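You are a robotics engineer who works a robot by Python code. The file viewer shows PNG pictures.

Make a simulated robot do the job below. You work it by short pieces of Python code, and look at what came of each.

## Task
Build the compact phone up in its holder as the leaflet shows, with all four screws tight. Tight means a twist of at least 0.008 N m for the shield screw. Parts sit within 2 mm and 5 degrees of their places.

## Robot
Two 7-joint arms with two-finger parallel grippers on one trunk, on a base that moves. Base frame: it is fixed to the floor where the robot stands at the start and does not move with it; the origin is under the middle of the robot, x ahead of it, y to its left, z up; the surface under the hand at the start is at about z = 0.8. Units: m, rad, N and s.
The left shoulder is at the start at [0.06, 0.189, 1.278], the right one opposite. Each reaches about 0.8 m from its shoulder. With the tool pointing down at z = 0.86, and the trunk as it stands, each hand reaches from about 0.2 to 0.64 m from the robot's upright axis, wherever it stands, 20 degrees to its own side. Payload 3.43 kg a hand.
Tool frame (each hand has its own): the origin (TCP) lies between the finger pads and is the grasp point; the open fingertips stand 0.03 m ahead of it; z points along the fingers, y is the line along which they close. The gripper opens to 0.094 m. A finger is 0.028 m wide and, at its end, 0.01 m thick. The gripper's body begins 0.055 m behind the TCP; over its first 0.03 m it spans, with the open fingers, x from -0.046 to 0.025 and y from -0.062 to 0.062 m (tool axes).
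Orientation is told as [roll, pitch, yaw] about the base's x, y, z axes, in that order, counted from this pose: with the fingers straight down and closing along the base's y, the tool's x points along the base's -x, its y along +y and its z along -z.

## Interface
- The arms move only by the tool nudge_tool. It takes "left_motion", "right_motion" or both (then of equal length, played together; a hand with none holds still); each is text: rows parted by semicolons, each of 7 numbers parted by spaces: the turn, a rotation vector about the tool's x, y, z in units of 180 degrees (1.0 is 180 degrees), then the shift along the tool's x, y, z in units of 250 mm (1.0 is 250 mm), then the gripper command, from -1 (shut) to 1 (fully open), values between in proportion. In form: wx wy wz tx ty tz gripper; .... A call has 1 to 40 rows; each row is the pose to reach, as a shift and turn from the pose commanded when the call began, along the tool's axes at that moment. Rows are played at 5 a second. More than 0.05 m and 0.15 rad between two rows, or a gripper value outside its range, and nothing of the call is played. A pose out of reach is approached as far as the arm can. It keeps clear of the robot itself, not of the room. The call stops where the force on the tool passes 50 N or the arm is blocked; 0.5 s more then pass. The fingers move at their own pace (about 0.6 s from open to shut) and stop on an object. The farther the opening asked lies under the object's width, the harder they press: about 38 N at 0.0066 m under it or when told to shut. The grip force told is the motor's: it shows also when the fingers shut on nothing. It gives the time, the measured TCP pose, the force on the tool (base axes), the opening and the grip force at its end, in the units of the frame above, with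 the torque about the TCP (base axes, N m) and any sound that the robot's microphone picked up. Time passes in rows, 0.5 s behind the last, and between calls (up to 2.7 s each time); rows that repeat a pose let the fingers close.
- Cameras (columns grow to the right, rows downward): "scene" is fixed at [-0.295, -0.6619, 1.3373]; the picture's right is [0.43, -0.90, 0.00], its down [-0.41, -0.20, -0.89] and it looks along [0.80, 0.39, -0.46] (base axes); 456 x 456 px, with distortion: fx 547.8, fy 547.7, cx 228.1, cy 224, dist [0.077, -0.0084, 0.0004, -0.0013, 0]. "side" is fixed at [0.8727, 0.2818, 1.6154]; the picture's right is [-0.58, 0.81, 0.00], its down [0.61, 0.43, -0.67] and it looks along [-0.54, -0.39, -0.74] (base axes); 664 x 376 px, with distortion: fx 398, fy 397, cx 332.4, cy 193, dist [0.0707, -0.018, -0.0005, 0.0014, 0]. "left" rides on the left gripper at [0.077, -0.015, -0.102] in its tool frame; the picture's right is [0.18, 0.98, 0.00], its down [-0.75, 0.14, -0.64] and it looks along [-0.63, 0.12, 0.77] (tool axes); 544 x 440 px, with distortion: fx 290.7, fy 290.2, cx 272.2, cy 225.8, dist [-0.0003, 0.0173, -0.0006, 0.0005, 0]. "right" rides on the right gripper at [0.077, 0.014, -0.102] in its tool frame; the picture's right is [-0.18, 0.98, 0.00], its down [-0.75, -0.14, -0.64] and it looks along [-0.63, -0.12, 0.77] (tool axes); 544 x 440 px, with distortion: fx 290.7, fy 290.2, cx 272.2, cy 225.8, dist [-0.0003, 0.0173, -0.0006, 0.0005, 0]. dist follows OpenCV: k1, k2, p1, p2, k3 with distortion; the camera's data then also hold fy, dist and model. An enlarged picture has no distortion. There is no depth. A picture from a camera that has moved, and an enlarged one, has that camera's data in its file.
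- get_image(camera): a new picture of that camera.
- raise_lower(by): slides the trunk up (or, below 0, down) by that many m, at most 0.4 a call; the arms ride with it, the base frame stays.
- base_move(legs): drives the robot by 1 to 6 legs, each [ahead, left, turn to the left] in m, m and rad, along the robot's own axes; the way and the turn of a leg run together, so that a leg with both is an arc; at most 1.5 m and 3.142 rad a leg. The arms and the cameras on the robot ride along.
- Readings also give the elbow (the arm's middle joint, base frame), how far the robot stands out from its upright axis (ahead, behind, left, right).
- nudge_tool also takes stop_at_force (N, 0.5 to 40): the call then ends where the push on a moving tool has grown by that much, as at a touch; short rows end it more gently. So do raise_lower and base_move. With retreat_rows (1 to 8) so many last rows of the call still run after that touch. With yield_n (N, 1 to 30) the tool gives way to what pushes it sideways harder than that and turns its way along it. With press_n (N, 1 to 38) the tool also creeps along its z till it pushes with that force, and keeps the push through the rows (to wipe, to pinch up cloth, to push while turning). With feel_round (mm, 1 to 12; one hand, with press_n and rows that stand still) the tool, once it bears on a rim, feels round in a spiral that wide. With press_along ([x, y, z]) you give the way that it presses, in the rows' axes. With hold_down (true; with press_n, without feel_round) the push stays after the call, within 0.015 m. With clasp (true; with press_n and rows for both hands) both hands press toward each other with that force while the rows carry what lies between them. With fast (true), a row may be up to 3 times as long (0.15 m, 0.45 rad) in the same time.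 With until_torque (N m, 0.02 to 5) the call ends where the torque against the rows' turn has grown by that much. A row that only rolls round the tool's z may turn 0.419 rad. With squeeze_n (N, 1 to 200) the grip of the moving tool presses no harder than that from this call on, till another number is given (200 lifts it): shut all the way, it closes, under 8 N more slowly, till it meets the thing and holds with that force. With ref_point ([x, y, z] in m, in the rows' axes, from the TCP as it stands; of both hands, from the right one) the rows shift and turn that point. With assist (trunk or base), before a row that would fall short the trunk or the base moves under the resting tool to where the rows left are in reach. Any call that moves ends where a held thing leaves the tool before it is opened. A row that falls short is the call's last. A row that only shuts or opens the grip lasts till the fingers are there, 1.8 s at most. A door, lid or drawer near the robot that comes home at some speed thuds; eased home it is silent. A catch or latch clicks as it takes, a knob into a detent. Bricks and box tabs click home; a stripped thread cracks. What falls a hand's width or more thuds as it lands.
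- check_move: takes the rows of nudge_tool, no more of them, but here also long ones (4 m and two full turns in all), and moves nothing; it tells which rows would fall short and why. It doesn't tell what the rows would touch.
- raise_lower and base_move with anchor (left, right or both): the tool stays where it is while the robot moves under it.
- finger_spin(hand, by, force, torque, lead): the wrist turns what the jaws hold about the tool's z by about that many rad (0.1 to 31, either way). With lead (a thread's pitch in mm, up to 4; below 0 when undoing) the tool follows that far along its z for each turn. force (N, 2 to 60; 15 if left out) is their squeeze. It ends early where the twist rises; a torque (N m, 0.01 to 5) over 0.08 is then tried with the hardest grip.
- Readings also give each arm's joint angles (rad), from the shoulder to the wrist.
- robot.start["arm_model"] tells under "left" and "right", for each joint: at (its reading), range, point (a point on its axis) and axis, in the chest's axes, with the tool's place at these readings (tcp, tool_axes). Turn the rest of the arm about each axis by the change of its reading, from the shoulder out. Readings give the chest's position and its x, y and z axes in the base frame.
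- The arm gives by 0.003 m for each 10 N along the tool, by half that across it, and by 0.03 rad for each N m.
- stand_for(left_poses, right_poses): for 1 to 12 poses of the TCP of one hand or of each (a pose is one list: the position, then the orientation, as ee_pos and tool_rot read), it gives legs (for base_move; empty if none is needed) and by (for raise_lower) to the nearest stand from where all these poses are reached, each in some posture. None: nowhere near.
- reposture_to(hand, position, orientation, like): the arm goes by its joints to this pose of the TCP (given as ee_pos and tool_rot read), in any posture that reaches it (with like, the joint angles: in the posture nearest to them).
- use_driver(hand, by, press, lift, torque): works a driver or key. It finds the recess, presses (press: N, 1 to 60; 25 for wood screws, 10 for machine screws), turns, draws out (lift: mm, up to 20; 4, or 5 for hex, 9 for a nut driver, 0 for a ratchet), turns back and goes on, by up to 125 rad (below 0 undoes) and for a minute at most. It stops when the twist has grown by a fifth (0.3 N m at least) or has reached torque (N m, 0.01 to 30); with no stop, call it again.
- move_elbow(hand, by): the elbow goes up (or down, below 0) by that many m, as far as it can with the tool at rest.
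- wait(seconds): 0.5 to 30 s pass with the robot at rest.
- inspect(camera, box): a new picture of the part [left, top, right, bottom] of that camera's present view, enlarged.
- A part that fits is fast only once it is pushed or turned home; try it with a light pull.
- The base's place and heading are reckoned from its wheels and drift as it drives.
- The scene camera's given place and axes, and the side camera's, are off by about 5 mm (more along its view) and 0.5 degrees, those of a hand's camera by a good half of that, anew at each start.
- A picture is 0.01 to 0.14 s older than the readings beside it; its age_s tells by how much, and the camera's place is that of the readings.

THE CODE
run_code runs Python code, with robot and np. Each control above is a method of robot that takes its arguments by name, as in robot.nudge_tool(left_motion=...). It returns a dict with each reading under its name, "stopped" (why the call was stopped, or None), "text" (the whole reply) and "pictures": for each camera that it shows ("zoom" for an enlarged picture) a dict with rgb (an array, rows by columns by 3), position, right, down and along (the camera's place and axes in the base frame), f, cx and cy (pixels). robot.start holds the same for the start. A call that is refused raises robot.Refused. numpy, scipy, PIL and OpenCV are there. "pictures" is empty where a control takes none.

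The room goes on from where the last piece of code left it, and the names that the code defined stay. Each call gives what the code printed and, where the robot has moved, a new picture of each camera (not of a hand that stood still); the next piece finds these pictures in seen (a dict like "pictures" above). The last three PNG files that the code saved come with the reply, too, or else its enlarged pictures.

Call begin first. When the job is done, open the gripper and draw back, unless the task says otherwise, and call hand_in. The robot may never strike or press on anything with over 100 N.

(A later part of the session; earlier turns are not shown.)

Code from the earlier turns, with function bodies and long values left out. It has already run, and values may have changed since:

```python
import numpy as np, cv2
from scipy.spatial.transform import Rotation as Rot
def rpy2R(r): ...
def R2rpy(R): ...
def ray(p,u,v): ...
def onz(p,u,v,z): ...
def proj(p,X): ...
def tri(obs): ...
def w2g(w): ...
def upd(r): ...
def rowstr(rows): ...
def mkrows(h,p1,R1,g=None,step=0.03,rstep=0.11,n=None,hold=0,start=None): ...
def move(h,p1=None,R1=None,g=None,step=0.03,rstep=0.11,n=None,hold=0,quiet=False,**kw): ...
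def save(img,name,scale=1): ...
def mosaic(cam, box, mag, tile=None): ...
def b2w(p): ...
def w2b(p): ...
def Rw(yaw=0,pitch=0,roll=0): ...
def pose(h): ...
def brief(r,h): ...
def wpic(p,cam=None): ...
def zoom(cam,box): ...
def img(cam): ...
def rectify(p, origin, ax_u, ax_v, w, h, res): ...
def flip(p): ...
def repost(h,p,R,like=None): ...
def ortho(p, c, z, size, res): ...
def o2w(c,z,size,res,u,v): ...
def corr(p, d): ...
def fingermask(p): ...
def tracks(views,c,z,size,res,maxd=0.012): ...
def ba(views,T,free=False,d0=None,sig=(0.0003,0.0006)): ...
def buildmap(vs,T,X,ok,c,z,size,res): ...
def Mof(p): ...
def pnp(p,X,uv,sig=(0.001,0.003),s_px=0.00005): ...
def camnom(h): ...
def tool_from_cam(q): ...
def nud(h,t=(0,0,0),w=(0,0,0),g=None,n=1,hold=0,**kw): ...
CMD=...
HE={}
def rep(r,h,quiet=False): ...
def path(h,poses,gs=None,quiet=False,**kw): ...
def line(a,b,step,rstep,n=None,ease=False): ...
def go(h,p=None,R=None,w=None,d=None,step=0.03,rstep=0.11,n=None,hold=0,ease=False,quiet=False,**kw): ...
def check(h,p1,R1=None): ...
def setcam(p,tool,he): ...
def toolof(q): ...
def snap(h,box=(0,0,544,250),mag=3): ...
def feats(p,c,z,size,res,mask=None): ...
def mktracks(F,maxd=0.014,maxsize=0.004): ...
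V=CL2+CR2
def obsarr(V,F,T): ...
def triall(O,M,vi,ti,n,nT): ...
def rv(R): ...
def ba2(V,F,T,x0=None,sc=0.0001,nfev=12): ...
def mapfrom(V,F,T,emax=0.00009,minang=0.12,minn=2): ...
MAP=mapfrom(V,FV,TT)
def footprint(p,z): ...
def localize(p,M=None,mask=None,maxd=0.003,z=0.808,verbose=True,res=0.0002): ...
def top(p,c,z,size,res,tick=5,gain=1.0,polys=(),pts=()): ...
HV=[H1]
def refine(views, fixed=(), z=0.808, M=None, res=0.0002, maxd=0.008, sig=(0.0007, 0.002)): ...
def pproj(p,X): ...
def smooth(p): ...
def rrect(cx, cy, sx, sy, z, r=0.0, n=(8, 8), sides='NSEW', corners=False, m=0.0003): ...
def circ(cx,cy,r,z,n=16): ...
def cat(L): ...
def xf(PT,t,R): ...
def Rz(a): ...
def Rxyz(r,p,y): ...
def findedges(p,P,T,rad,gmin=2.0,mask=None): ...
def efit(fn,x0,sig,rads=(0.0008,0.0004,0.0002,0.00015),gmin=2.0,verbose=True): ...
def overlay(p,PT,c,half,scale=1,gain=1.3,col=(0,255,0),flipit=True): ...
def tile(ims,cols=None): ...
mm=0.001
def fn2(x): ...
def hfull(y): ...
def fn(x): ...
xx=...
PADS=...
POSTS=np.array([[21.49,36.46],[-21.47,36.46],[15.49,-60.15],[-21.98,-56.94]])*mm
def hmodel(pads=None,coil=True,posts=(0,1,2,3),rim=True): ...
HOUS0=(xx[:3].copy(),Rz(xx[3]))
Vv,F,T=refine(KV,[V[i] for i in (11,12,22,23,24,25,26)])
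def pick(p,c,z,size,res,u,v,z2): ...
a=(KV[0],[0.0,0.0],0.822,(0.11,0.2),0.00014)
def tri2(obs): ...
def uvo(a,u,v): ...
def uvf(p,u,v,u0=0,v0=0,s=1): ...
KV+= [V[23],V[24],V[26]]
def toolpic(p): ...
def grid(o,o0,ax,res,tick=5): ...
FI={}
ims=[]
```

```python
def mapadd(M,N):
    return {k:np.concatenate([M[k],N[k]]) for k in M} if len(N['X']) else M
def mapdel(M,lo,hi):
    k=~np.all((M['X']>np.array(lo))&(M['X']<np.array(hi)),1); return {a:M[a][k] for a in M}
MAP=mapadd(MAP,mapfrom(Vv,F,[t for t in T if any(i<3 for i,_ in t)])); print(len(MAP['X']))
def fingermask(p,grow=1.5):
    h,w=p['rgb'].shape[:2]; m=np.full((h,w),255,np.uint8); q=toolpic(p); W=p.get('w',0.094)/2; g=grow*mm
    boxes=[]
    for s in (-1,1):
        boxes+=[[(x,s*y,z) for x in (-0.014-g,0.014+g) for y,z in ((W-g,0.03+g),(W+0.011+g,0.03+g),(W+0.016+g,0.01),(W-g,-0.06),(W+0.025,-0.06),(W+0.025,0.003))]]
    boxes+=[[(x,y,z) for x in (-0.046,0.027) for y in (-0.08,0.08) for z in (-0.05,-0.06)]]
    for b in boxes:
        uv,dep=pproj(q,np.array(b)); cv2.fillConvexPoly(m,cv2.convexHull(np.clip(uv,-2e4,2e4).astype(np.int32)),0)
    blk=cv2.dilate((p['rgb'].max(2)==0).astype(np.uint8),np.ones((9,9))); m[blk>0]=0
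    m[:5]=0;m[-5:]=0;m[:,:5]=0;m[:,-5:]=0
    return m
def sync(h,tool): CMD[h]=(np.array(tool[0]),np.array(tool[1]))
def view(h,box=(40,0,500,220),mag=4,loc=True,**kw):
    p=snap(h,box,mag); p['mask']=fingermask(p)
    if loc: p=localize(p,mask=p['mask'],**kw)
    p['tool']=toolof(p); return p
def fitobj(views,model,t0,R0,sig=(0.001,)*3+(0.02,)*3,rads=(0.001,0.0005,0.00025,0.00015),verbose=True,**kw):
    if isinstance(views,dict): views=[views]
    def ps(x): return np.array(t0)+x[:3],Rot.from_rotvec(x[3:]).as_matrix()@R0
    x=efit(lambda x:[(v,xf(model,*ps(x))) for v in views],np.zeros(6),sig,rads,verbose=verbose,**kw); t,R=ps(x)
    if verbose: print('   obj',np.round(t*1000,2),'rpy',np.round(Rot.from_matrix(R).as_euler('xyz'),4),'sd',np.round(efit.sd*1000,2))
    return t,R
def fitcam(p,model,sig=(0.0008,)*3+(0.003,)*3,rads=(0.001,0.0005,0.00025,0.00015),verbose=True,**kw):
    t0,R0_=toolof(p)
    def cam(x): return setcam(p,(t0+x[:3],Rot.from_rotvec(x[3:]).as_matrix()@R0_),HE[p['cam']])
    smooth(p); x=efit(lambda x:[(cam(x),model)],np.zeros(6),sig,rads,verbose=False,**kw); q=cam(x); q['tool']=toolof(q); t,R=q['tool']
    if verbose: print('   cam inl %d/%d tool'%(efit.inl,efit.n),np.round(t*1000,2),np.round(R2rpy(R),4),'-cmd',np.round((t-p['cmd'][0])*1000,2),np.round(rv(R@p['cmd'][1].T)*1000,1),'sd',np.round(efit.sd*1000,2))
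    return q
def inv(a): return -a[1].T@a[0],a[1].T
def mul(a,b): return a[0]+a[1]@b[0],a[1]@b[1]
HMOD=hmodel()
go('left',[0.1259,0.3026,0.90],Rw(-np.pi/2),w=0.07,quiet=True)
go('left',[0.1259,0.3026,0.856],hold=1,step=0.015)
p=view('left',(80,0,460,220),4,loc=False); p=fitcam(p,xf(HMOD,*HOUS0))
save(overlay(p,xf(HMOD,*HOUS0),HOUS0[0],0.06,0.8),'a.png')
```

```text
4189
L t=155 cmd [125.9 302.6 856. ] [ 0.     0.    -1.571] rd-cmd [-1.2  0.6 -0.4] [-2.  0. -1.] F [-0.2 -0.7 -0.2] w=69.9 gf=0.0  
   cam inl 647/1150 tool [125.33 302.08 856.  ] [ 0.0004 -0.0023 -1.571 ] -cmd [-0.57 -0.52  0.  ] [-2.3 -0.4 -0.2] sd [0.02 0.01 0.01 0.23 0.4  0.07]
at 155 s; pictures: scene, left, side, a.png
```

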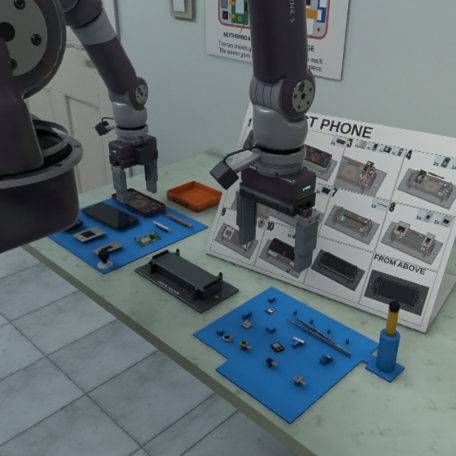

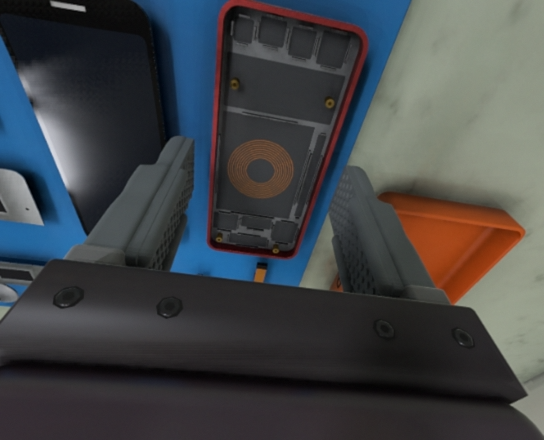

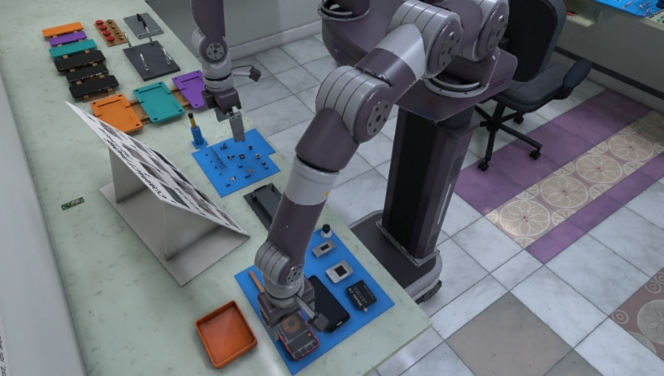

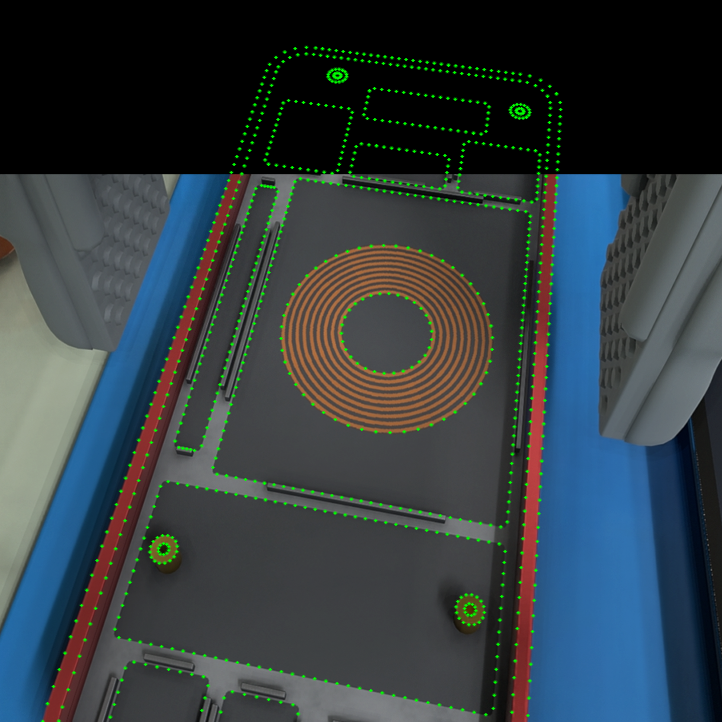

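```python
sync('left',p['tool'])
go('left',[0.1259,0.3026,0.8395],Rw(-np.pi/2),step=0.005,hold=1,stop_at_force=6)
r=go('left',w=0.0,n=1,hold=4,squeeze_n=15)
p=view('left',(80,0,460,270),3,loc=False); o=fitobj(p,HMOD,*HOUS0); print('in hand',mul(inv(p['tool']),o))
go('left',d=[0,0,0.04],step=0.008,hold=1)
p=view('left',(80,0,460,270),3,loc=False); o=fitobj(p,HMOD,HOUS0[0]+[0,0,0.04],HOUS0[1]); INH=mul(inv(p['tool']),o); print('in hand',INH)
save(flip(p),'a.png',0.6)
```

```text
L t=156 cmd [125.9 302.6 839.5] [-0.     0.    -1.571] rd-cmd [-0.2  0.  -0.4] [-2.  0. -1.] F [0.1 0.1 0.1] w=69.9 gf=0.0  
L t=158 cmd [125.9 302.6 839.5] [-0.     0.    -1.571] rd-cmd [-0.7 -0.6 -1.2] [ 0.  0. -1.] F [ 0.3  0.5 -0.4] w=58.6 gf=14.6  | left_mean force: [0.04, 0.24, -0.14] | right_mean force: [0.0, 0.03, 0.09]
   efit pts 1150 found 833 inl 535 med 0.041
   obj [125.84 303.4  812.73] rpy [-0.0021  0.0019 -0.0006] sd [0.   0.   0.01 0.18 0.4  0.06]
in hand (array([ 0.0008, -0.0001,  0.0268]), array([[-0.0006,  1.    ,  0.0021],
       [ 1.    ,  0.0006,  0.0019],
       [ 0.0019,  0.0021, -1.    ]]))
L t=160 cmd [125.9 302.6 879.5] [-0.     0.    -1.571] rd-cmd [-0.8  0.9 -1.2] [ 0.  0. -1.] F [-0.1 -0.  -0.7] w=58.6 gf=14.3  
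   efit pts 1150 found 833 inl 580 med 0.039
   obj [125.85 303.39 852.68] rpy [-0.0026  0.0018 -0.0008] sd [0.   0.   0.01 0.18 0.4  0.06]
in hand (array([ 0.0008, -0.0001,  0.0268]), array([[-0.0008,  1.    ,  0.0026],
       [ 1.    ,  0.0008,  0.0018],
       [ 0.0018,  0.0026, -1.    ]]))
at 160 s; pictures: scene, left, side, a.png
```

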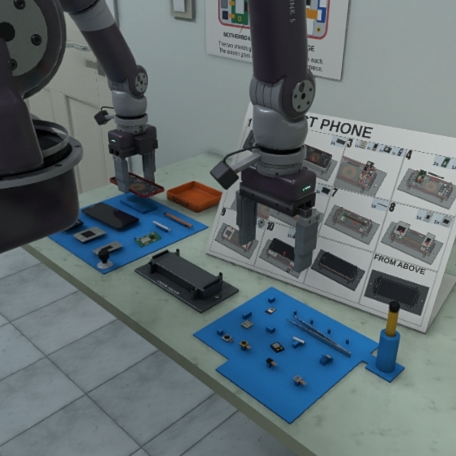

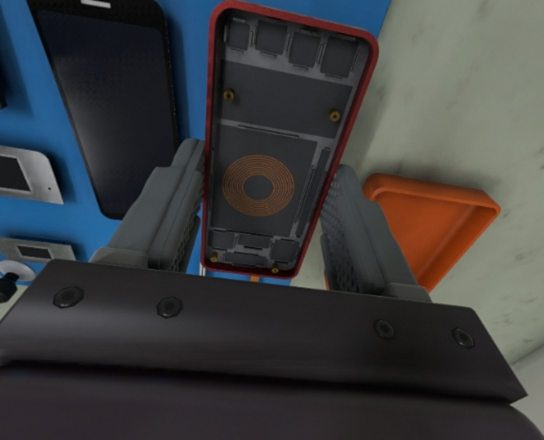

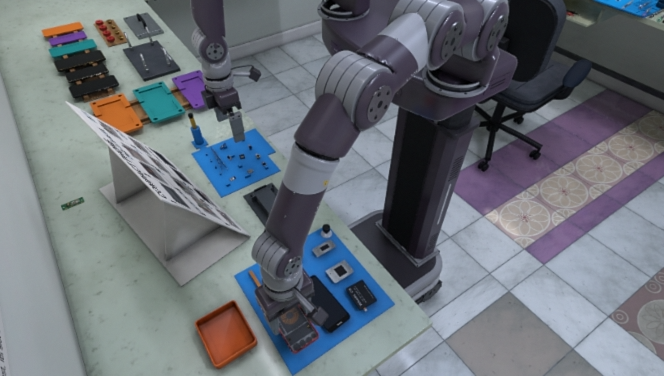

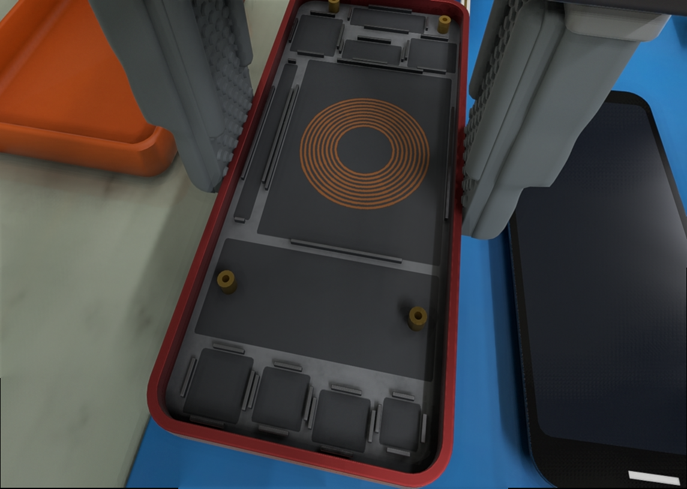

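```python
for box,mag in [((80,0,460,270),3),((150,0,400,270),4),((170,0,390,270),6),((100,0,440,275),1.6)]:
    p=view('left',box,mag,loc=False); o2=fitobj(p,HMOD,*o,rads=(0.0006,0.0003,0.0002,0.00015),verbose=False); a=mul(inv(p['tool']),o2); print(mag,p['f'],np.round(a[0]*1000,2),np.round(Rot.from_matrix(o2[1]).as_euler('xyz'),4),efit.inl)
for b in [(100,0,281,147),(200,50,381,197),(200,50,382,196),(200,50,336,160),(210,60,346,170),(0,0,136,110)]:
    z=zoom('left',b); print(b,z['rgb'].shape,z['f'],z['cx'],z['cy'])
p=view('left',(170,0,390,270),6,loc=False); o2=fitobj(p,HMOD,*o)
save(overlay(p,xf(HMOD,*o2),o2[0]+[0,0.04,0],0.035,1),'a.png')
```

```text
3 877.1 [ 0.79 -0.05 26.82] [-0.0026  0.0018 -0.0008] 579
4 1164.9 [ 0.79 -0.03 26.8 ] [-0.0013  0.0022 -0.0006] 661
6 1741.5 [ 0.79 -0.02 26.78] [-0.0011  0.0014 -0.0005] 666
1.6 466.2 [ 0.75 -0.1  26.68] [-0.0095  0.0034 -0.0007] 412
(100, 0, 281, 147) (442, 544, 3) 875.9 517.6 677.4
(200, 50, 381, 197) (442, 544, 3) 873.9 217.1 527.8
(200, 50, 382, 196) (442, 544, 3) 869.2 215.9 527.7
(200, 50, 336, 160) (442, 544, 3) 1163.5 288.8 703.8
(210, 60, 346, 170) (442, 544, 3) 1163.5 248.9 664.0
(0, 0, 136, 110) (442, 544, 3) 1171.3 1083.2 900.5
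   efit pts 1150 found 814 inl 672 med 0.025
   obj [125.88 303.39 852.72] rpy [-0.0011  0.0014 -0.0005] sd [0.   0.   0.01 0.16 0.32 0.06]
at 160 s; pictures: a.png
```

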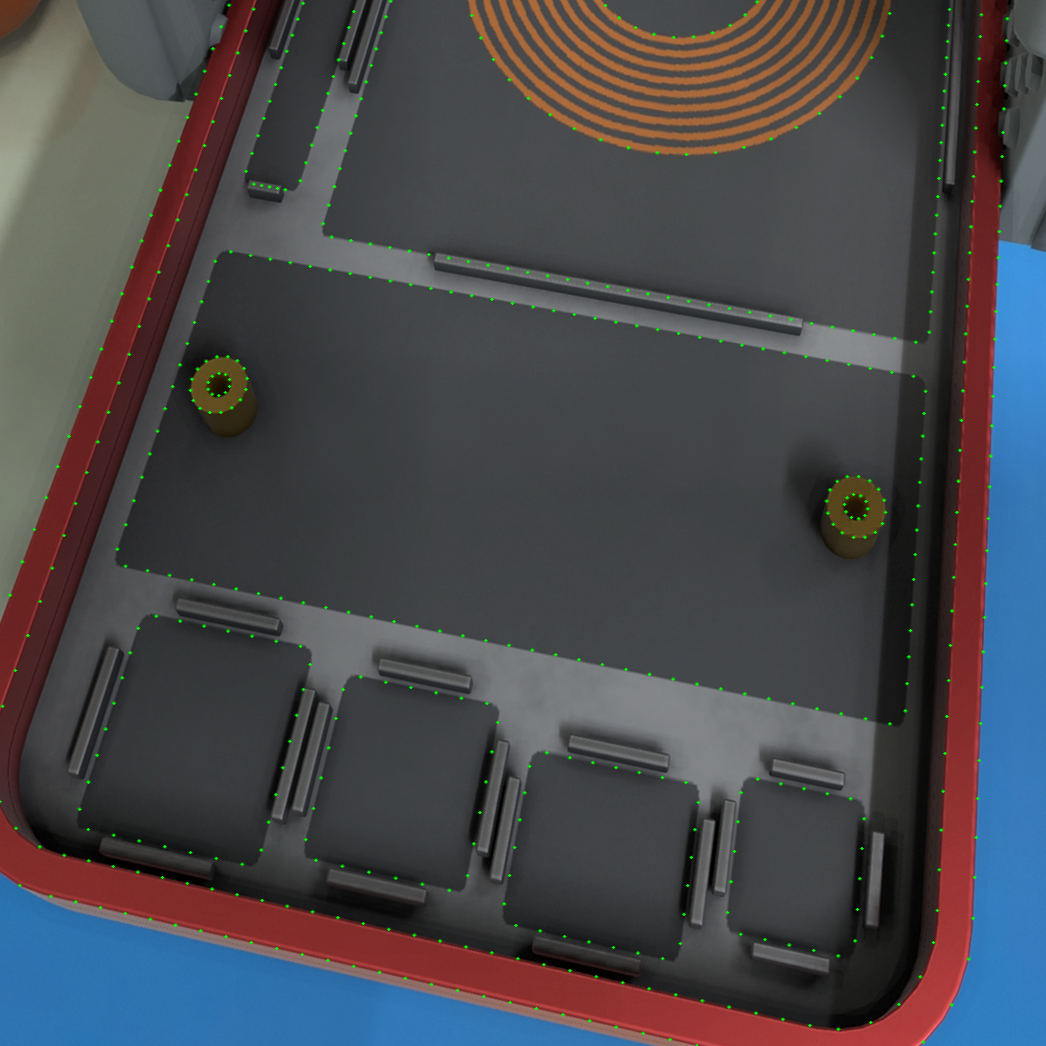

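```python
INH=mul(inv(p['tool']),o2)
MAP=mapdel(MAP,[0.094,0.234,0.805],[0.158,0.371,0.83])
def toolfor(obj,inh): return mul(obj,inv(inh))
go('left',[0.02,0.2,0.905],quiet=True)
T_=toolfor((np.array([0.0009,-0.0014,0.837]),Rz(-0.001)),INH)
go('left',T_[0]+[0,0,0.03],T_[1],quiet=True)
go('left',T_[0],T_[1],step=0.01,hold=2)
p=snap('left',(0,0,544,270),3); p['mask']=fingermask(p)
def maskobj(p,pose_,sx,sy,z0,z1,m=None):
    m=p['mask'] if m is None else m
    B_=np.array([(a*sx/2,b*sy/2,z) for a in (-1,1) for b in (-1,1) for z in (z0,z1)])@pose_[1].T+pose_[0]
    cv2.fillConvexPoly(m,cv2.convexHull(pproj(p,B_)[0].astype(np.int32)),0); return m
m=maskobj(p,mul(CMD['left'],INH),0.062,0.135,-0.002,0.007,p['mask'].copy())
p=localize(p,mask=m); print(np.round(p['inl'].min(0),3),np.round(p['inl'].max(0),3))
print('housing at',mul(p['tool'],INH))
save(flip(p),'a.png',0.8)
```

```text
L t=165 cmd [  0.88  -2.22 863.77] [ 0.001  0.001 -1.571] rd-cmd [-0.6  1.7 -0.2] [1. 3. 0.] F [-0.2  0.  -0.3] w=58.6 gf=14.5  | left_mean force: [0.07, 0.28, -1.18] | right_mean force: [-0.07, 0.03, 0.06]
   loc n=30 inl=27 med=0.022 tool [  1.78  -1.15 863.54] [-0.0013  0.0056 -1.5718] -cmd [ 0.9   1.07 -0.24] [ 4.5  2.6 -0.6]
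[-0.04  -0.034  0.8  ] [0.119 0.025 0.834]
housing at (array([ 0.0017, -0.0002,  0.8368]), array([[ 1.    ,  0.0016,  0.0026],
       [-0.0016,  1.    , -0.0045],
       [-0.0026,  0.0045,  1.    ]]))
at 165 s; pictures: scene, left, side, a.png
```

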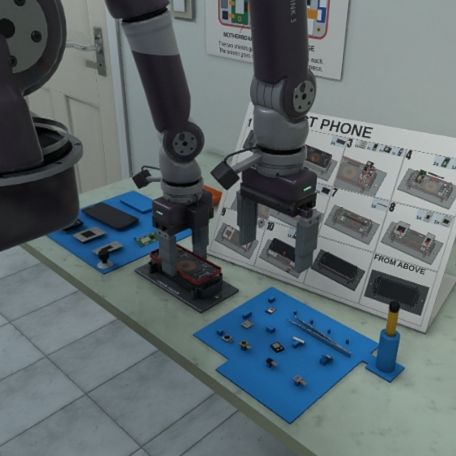

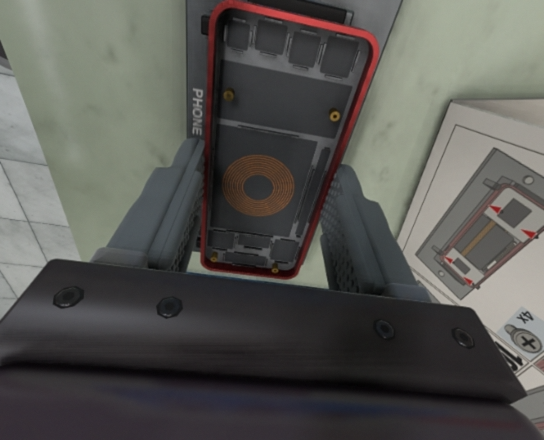

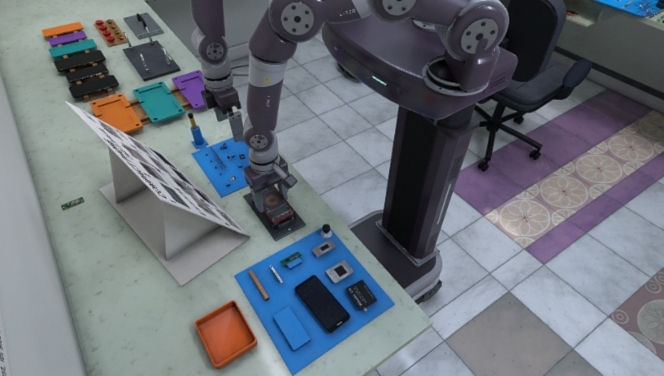

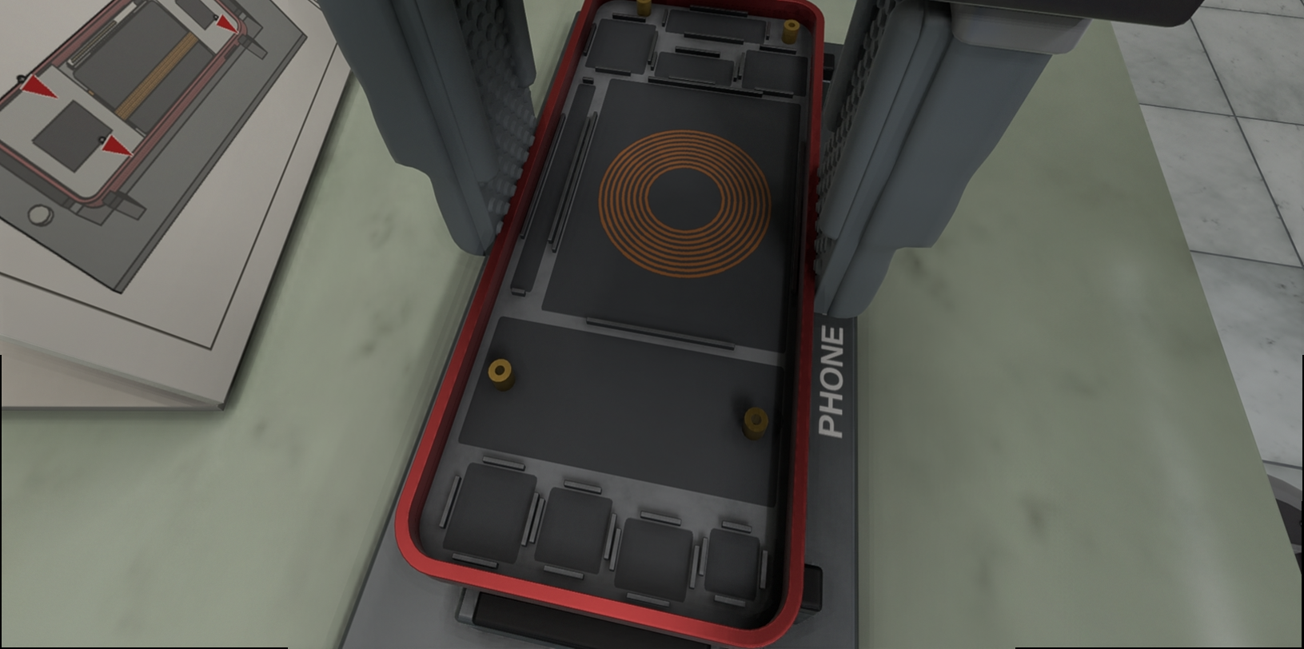

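```python
def hloc():
    p=snap('left',(0,0,544,270),3); p['mask']=fingermask(p)
    m=maskobj(p,mul(CMD['left'],INH),0.062,0.135,-0.002,0.007,p['mask'].copy())
    return localize(p,mask=m)
tgt=(np.array([0.0009,-0.0014,0.8335]),Rz(-0.001))
for it in range(3):
    sync('left',p['tool']); T_=toolfor(tgt,INH); go('left',*T_,hold=1,quiet=True)
    p=hloc(); o=mul(p['tool'],INH); e=o[0]-tgt[0]; print('err',np.round(e*1000,2),np.round(rv(o[1]@tgt[1].T)*1000,1))
    if np.abs(e[:2]).max()<0.0002: break
sync('left',p['tool'])
r=go('left',d=[0,0,-0.0075],n=8,hold=2,stop_at_force=4)
p=hloc(); o=fitobj(p,HMOD,*mul(p['tool'],INH))
save(flip(p),'a.png',0.6)
```

```text
loc n=31 inl=28 med=0.033 tool [  0.21  -2.33 860.11] [ 0.0068 -0.0002 -1.5723] -cmd [-0.67 -0.11 -0.17] [-1.4 -5.5 -1. ]
err [-0.52 -0.14 -0.17] [-1.4 -5.5 -1. ]
   loc n=32 inl=26 med=0.028 tool [  0.6   -2.31 860.3 ] [ 0.0033  0.0007 -1.5723] -cmd [-0.28 -0.09  0.03] [-0.4 -2.  -1.1]
err [-0.22 -0.1   0.03] [-0.4 -2.  -1.1]
   loc n=26 inl=23 med=0.021 tool [  1.18  -2.49 860.35] [-0.0028  0.004  -1.573 ] -cmd [ 0.3  -0.27  0.08] [ 2.9  4.2 -1.7]
err [ 0.19 -0.2   0.08] [ 2.9  4.2 -1.7]
L t=169 cmd [  1.18  -2.49 852.85] [-0.003  0.004 -1.573] rd-cmd [-1.   0.5  1.7] [1. 3. 1.] F [-1.9  0.2 -1.4] w=58.6 gf=14.3 STOP: stopped in row 10 (left hand): the force on the tool changed by as much as was asked; the commanded pose now lies on the row's line, as far along as the tool got | left_mean force: [-0.81, 1.36, 0.0] | right_mean force: [-0.18, 0.0, -0.76] | stopped in row 10 (left hand): the force on the tool changed by as much as was asked; the commanded pose now lies on the row's line, as far along as the tool got
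   CMD reset to reading [  0.2  -2.  854.6]
   loc n=28 inl=26 med=0.024 tool [  1.26  -2.26 853.05] [-0.0036  0.006  -1.5715] -cmd [ 1.1  -0.3  -1.55] [ 1.  -2.4  0.5]
   efit pts 1150 found 833 inl 582 med 0.038
   obj [  1.1   -1.32 826.25] rpy [ 0.003   0.0051 -0.0015] sd [0.   0.   0.01 0.18 0.38 0.06]
at 169 s; pictures: scene, left, side, a.png
```

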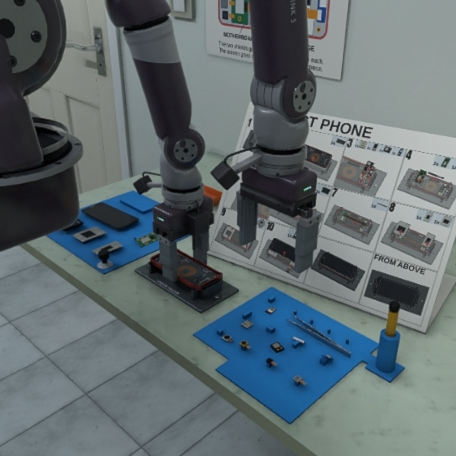

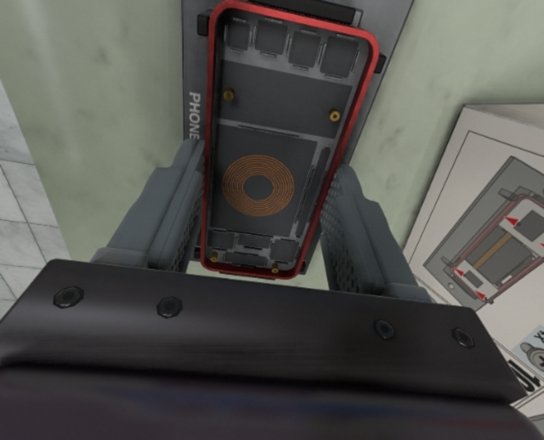

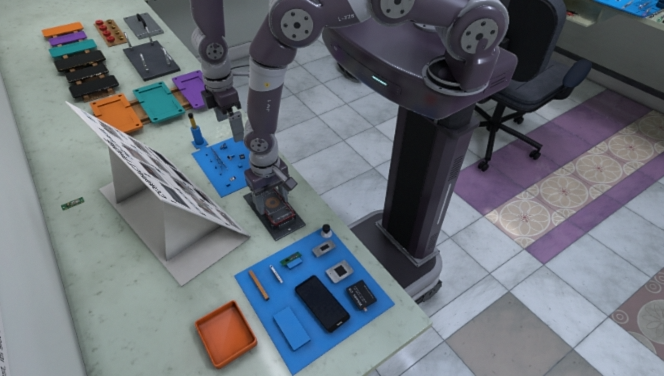

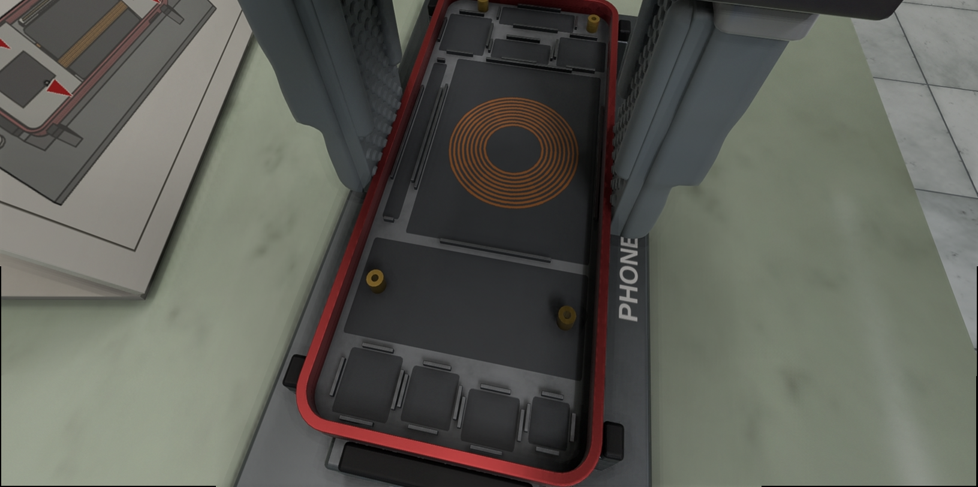

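```python
sync('left',p['tool'])
r=go('left',d=[0,0,-0.003],n=6,hold=2,stop_at_force=8)
go('left',w=0.072,n=1,hold=2)
go('left',d=[0,0,0.045],step=0.015,hold=1)
PV=[view('left',(40,0,500,250),4)]
for pp,R in [([0.005,0.0,0.905],Rw(0)),([0.0,0.0,0.895],Rw(1.57))]:
    go('left',pp,R,w=0.094,hold=1,quiet=True); PV.append(view('left',(40,0,500,250),4))
for v in PV: fitobj(v,HMOD,o[0],Rz(-0.001))
PH=fitobj(PV,HMOD,o[0],Rz(-0.001))
save(top(PV[1],PH[0],PH[0][2],(0.08,0.155),0.00012,gain=1.4),'a.png')
```

```text
L t=171 cmd [  1.26  -2.26 850.05] [-0.004  0.006 -1.572] rd-cmd [-1.   0.4  4.3] [-1.  0. -0.] F [-0.4 -0.4  0. ] w=58.6 gf=14.3 STOP: stopped in row 8 (left hand): the force on the tool changed by as much as was asked; the commanded pose now lies on the row's line, as far along as the tool got | left_mean force: [-1.68, 1.37, 7.42] | right_mean force: [0.15, -0.13, 0.22] | stopped in row 8 (left hand): the force on the tool changed by as much as was asked; the commanded pose now lies on the row's line, as far along as the tool got
   CMD reset to reading [  0.2  -1.8 854.4]
L t=172 cmd [  0.22  -1.83 854.4 ] [-0.004  0.005 -1.572] rd-cmd [ 0.2 -0.   0.2] [0. 2. 0.] F [ 0.5 -0.6  0. ] w=72.7 gf=0.1  | left_mean force: [-0.31, 0.08, -0.02] | right_mean force: [0.12, -0.24, 0.03]
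L t=174 cmd [  0.22  -1.83 899.4 ] [-0.004  0.005 -1.572] rd-cmd [-0.3  0.1 -1.5] [0. 0. 0.] F [-0.   0.1  0.3] w=72.7 gf=0.1  
   loc n=100 inl=97 med=0.023 tool [  0.76  -1.86 897.49] [-0.0036  0.0036 -1.5718] -cmd [ 0.54 -0.03 -1.91] [-1.4 -0.4  0.2]
   loc n=96 inl=91 med=0.028 tool [  6.35  -0.08 903.23] [-0.002  -0.0007  0.0038] -cmd [ 1.35 -0.08 -1.77] [-2.  -0.7  3.8]
   loc n=20 inl=15 med=0.030 tool [  1.85  -1.39 894.68] [-0.0019  0.0011  1.5722] -cmd [ 1.85 -1.39 -0.32] [-1.1 -1.9  2.2]
   efit pts 1150 found 1121 inl 815 med 0.038
   obj [  1.1   -1.22 826.07] rpy [ 0.0003  0.0007 -0.0016] sd [0.   0.   0.01 0.17 0.33 0.05]
   efit pts 1150 found 1061 inl 838 med 0.030
   obj [  1.07  -1.21 826.23] rpy [-0.0008  0.0032 -0.0012] sd [0.   0.   0.01 0.21 0.18 0.09]
   efit pts 1150 found 1137 inl 850 med 0.034
   obj [  1.56  -1.64 827.43] rpy [ 0.0018  0.0013 -0.0018] sd [0.   0.   0.01 0.16 0.3  0.05]
   efit pts 3450 found 2853 inl 1646 med 0.049
   obj [  1.11  -1.22 826.11] rpy [-0.0002  0.0015 -0.0012] sd [0.   0.   0.   0.09 0.16 0.04]
at 181 s; pictures: scene, left, side, a.png
```

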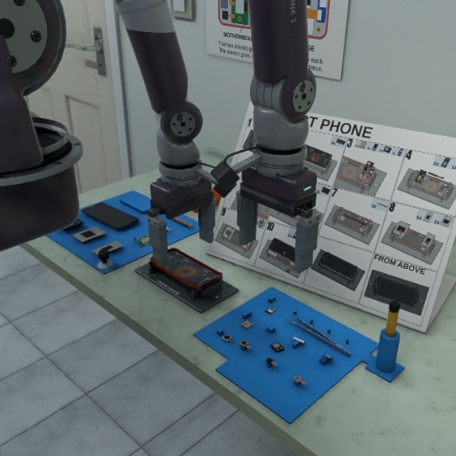

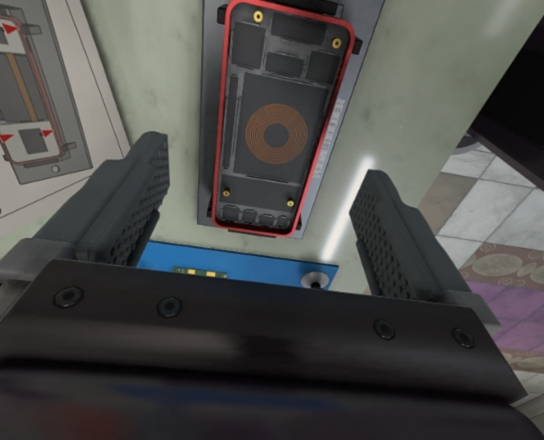

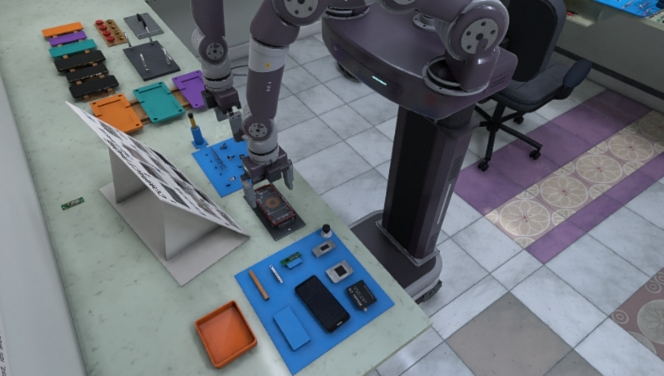

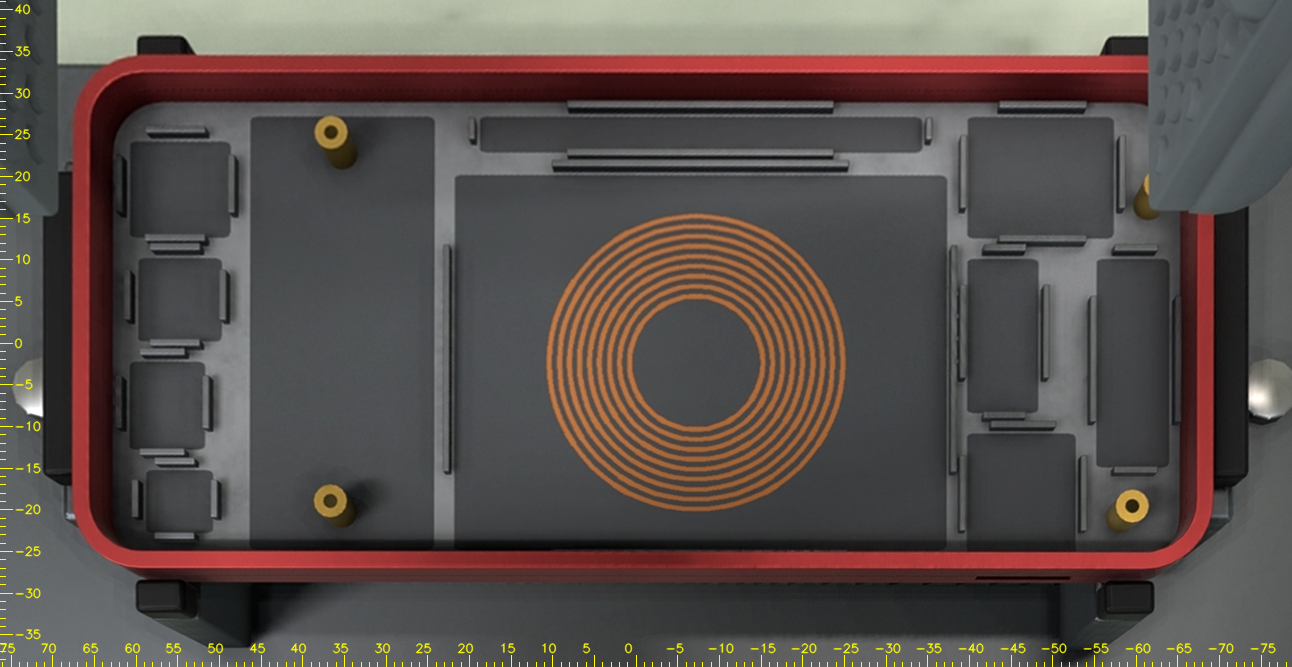

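```python
PH=(np.array([0.0011,-0.00122,0.82615]),Rz(-0.0013))
for i in range(3): PV[i]=fitcam(PV[i],xf(HMOD,*PH),verbose=(i==2))
sync('left',PV[2]['tool'])
go('left',[0.0,0.22,0.96],Rw(0),quiet=True)
RV=[]
for pp,R in [([0.0,-0.215,0.905],Rw(0)),([-0.045,-0.215,0.895],Rw(0)),([-0.01,-0.215,0.895],Rw(1.57)),([-0.01,-0.215,0.895],Rw(-1.57)),([0.055,-0.215,0.895],Rw(0))]:
    go('right',pp,R,hold=1,quiet=True); RV.append(view('right',(60,0,500,230),5))
Vv,F,T=refine(RV,[V[i] for i in range(13,23)])
MAP=mapadd(MAP,mapfrom(Vv,F,[t for t in T if any(i<5 for i,_ in t)])); print(len(MAP['X']))
save(top(RV[0],[0.0,-0.22],0.805,(0.17,0.2),0.00015,tick=10,gain=1.2),'a.png')
```

```text
cam inl 849/1150 tool [  1.31  -0.86 893.39] [-0.003   0.0029  1.5726] -cmd [ 1.31 -0.86 -1.61] [-2.9 -3.   2.6] sd [0.02 0.01 0.01 0.16 0.3  0.05]
   loc n=57 inl=38 med=0.075 tool [   0.05 -214.69  904.76] [ 0.0054  0.0008 -0.0017] -cmd [ 0.05  0.31 -0.24] [ 5.4  0.8 -1.7]
   loc n=44 inl=23 med=0.087 tool [ -43.96 -214.57  895.47] [ 0.0049  0.0032 -0.0008] -cmd [1.04 0.43 0.47] [ 4.9  3.2 -0.8]
   loc n=34 inl=24 med=0.056 tool [  -8.7  -214.36  895.27] [-0.0005 -0.0022  1.5684] -cmd [1.3  0.64 0.27] [ 2.2 -0.5 -1.6]
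   loc n=33 inl=14 med=0.154 tool [  -9.83 -215.06  895.04] [ 0.0036 -0.0008 -1.5727] -cmd [ 0.17 -0.06  0.04] [-0.9 -3.6 -2.6]
   loc n=17 inl=7 med=0.138 tool [  55.18 -215.52  895.42] [ 0.0032 -0.0017  0.0028] -cmd [ 0.18 -0.52  0.42] [ 3.2 -1.7  2.8]
refine tracks 907 med 0.055 [108, 83, 60, 102, 43, 168, 120, 138, 121, 74, 116, 170, 167, 124, 104]
[[ 0.01  0.08 -0.    0.37 -0.1   0.02]
 [ 0.39 -0.13 -0.02 -0.67 -1.59 -0.57]
 [-0.02 -0.05 -0.14 -0.3   0.06 -0.08]
 [ 0.42  0.12 -0.01  0.46 -1.75 -1.15]
 [ 0.07 -0.34 -0.17 -1.86 -0.24 -0.11]]
4534
at 199 s; pictures: scene, right, left, side, a.png
```

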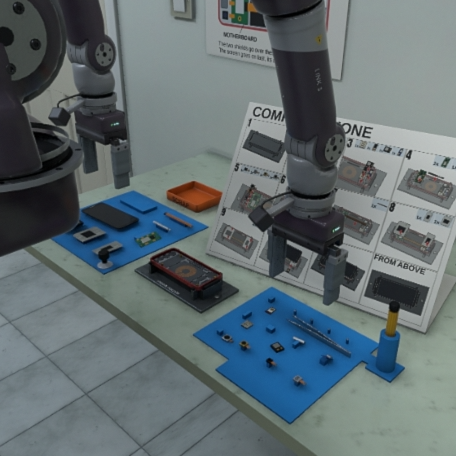

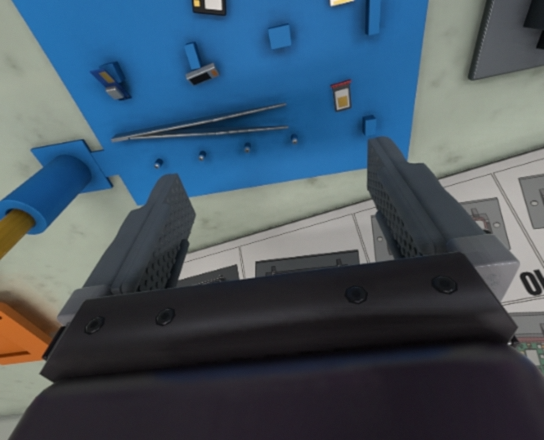

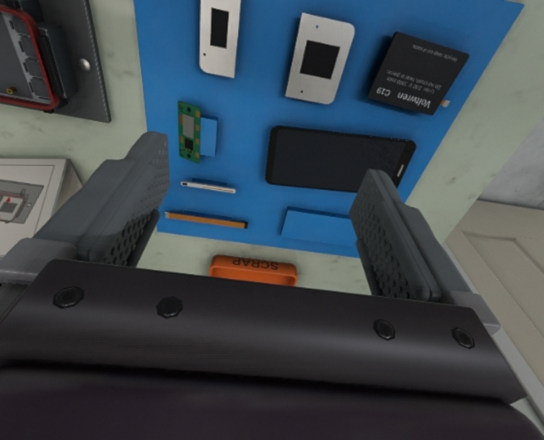

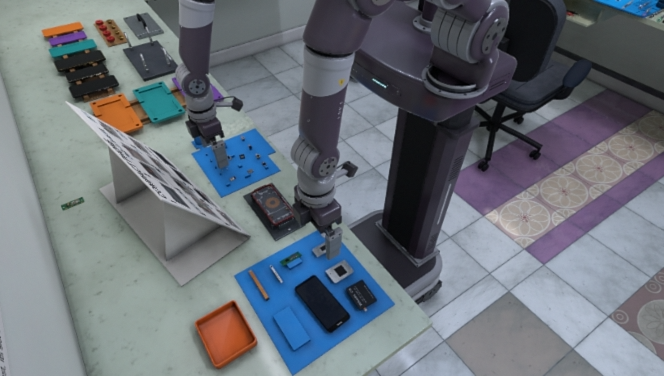

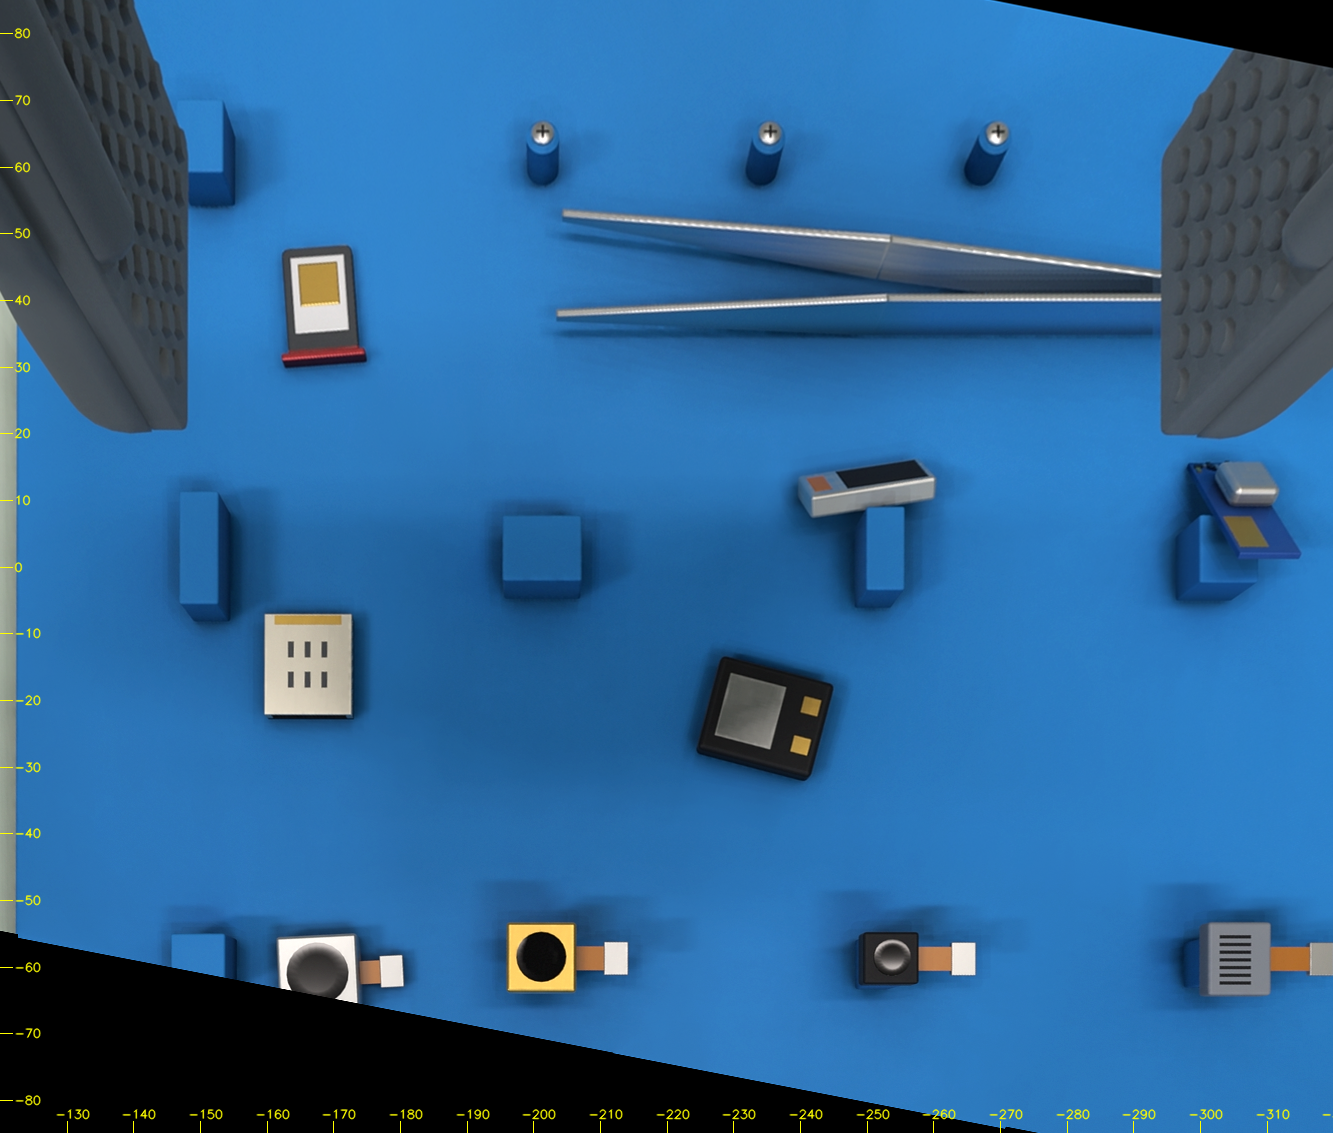

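```python
def crops(views,c,half,n=260,PT=None,gain=1.3):
    out=[]
    for v in views:
        dep=pproj(v,np.array([c],float))[1][0]; sc=n/(2*half*v['f']/dep)
        out.append(overlay(v,PT,c,half,sc,gain))
    return out
ims=[]
for c in ([-0.0145,-0.166,0.803],[-0.0225,-0.2345,0.804],[0.009,-0.25,0.806],[0.006,-0.302,0.808]):
    ims+=crops(RV[:4]+[V[17]],c,0.017)
save(tile(ims,5),'a.png')
```

```text
at 199 s; pictures: a.png
```

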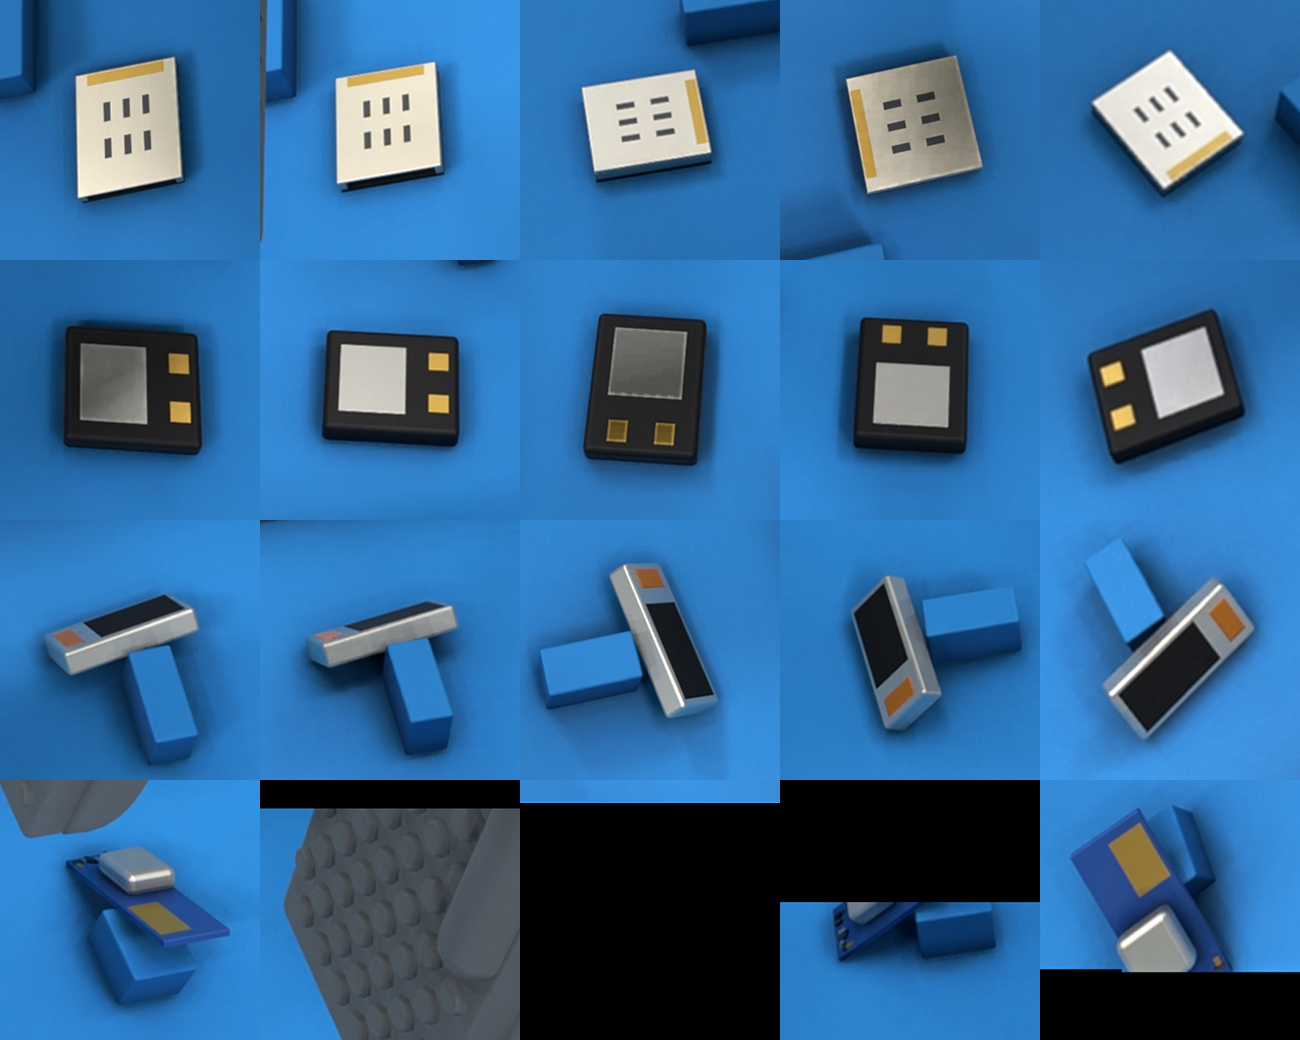

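```python
for v in RV+V[13:22]: v['mask']=fingermask(v)
def fitflat(views,shape,y0,ysig,pose0,psig=(0.0006,0.0006,0.001,0.03),camfree=True,rads=(0.0008,0.0004,0.0002,0.00015)):
    n=len(views); y0=np.array(y0,float)
    def fn(x):
        PT=xf(shape(x[4:4+len(y0)]*mm),x[:3],Rz(x[3])); c=x[4+len(y0):]
        return [(corr(v,np.r_[c[2*i:2*i+2],0,0,0,0]) if camfree else v,PT) for i,v in enumerate(views)]
    for v in views: smooth(v)
    x=efit(fn,np.r_[pose0,y0,[0]*(2*n*camfree)],np.r_[psig,np.ones(len(y0))*ysig,[0.00008]*(2*n*camfree)],rads)
    print('pose',np.round(x[:3]*1000,2),round(x[3],4),'dims',np.round(x[4:4+len(y0)],2),'sdz %.2f'%(efit.sd[2]*1000))
    return (x[:3],Rz(x[3])),x[4:4+len(y0)]
cage_s=lambda y: rrect(0,0,y[0],y[1],0,n=(12,12))
CAGE0,yc=fitflat(RV[:4],cage_s,[15,13],0.2,[-0.0145,-0.1662,0.8048,0.0])
spk_s=lambda y: cat([rrect(0,y[0],y[1],y[2],0,n=(8,8)),rrect(y[3],y[4],y[5],y[5],0,n=(4,4)),rrect(-y[3],y[4],y[5],y[5],0,n=(4,4))])
SPK0,ys=fitflat(RV[:4],spk_s,[2.2,9.5,8.6,3.0,-6.1,2.6],0.3,[-0.0224,-0.2347,0.8052,-0.23])
def topl(p,ps,size,res=0.00005,dz=0,gain=1.2):
    q=dict(p); t,R=ps; q['position']=R.T@(p['position']-t); q['right'],q['down'],q['along']=(R.T@Mof(p)).T
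    return top(q,[0,0],dz,size,res,gain=gain)
save(tile([topl(v,ps,0.024) for ps in (CAGE0,SPK0) for v in (RV[1],RV[2],RV[3])],3),'a.png')
```

```text
efit pts 192 found 192 inl 184 med 0.012
pose [ -14.89 -166.33  805.93] -0.0018 dims [15.07 13.05] sdz 0.11
   efit pts 256 found 256 inl 246 med 0.013
pose [ -22.79 -234.39  807.2 ] -0.2567 dims [ 2.33  9.6   8.59  3.   -6.18  2.58] sdz 0.11
at 199 s; pictures: a.png
```

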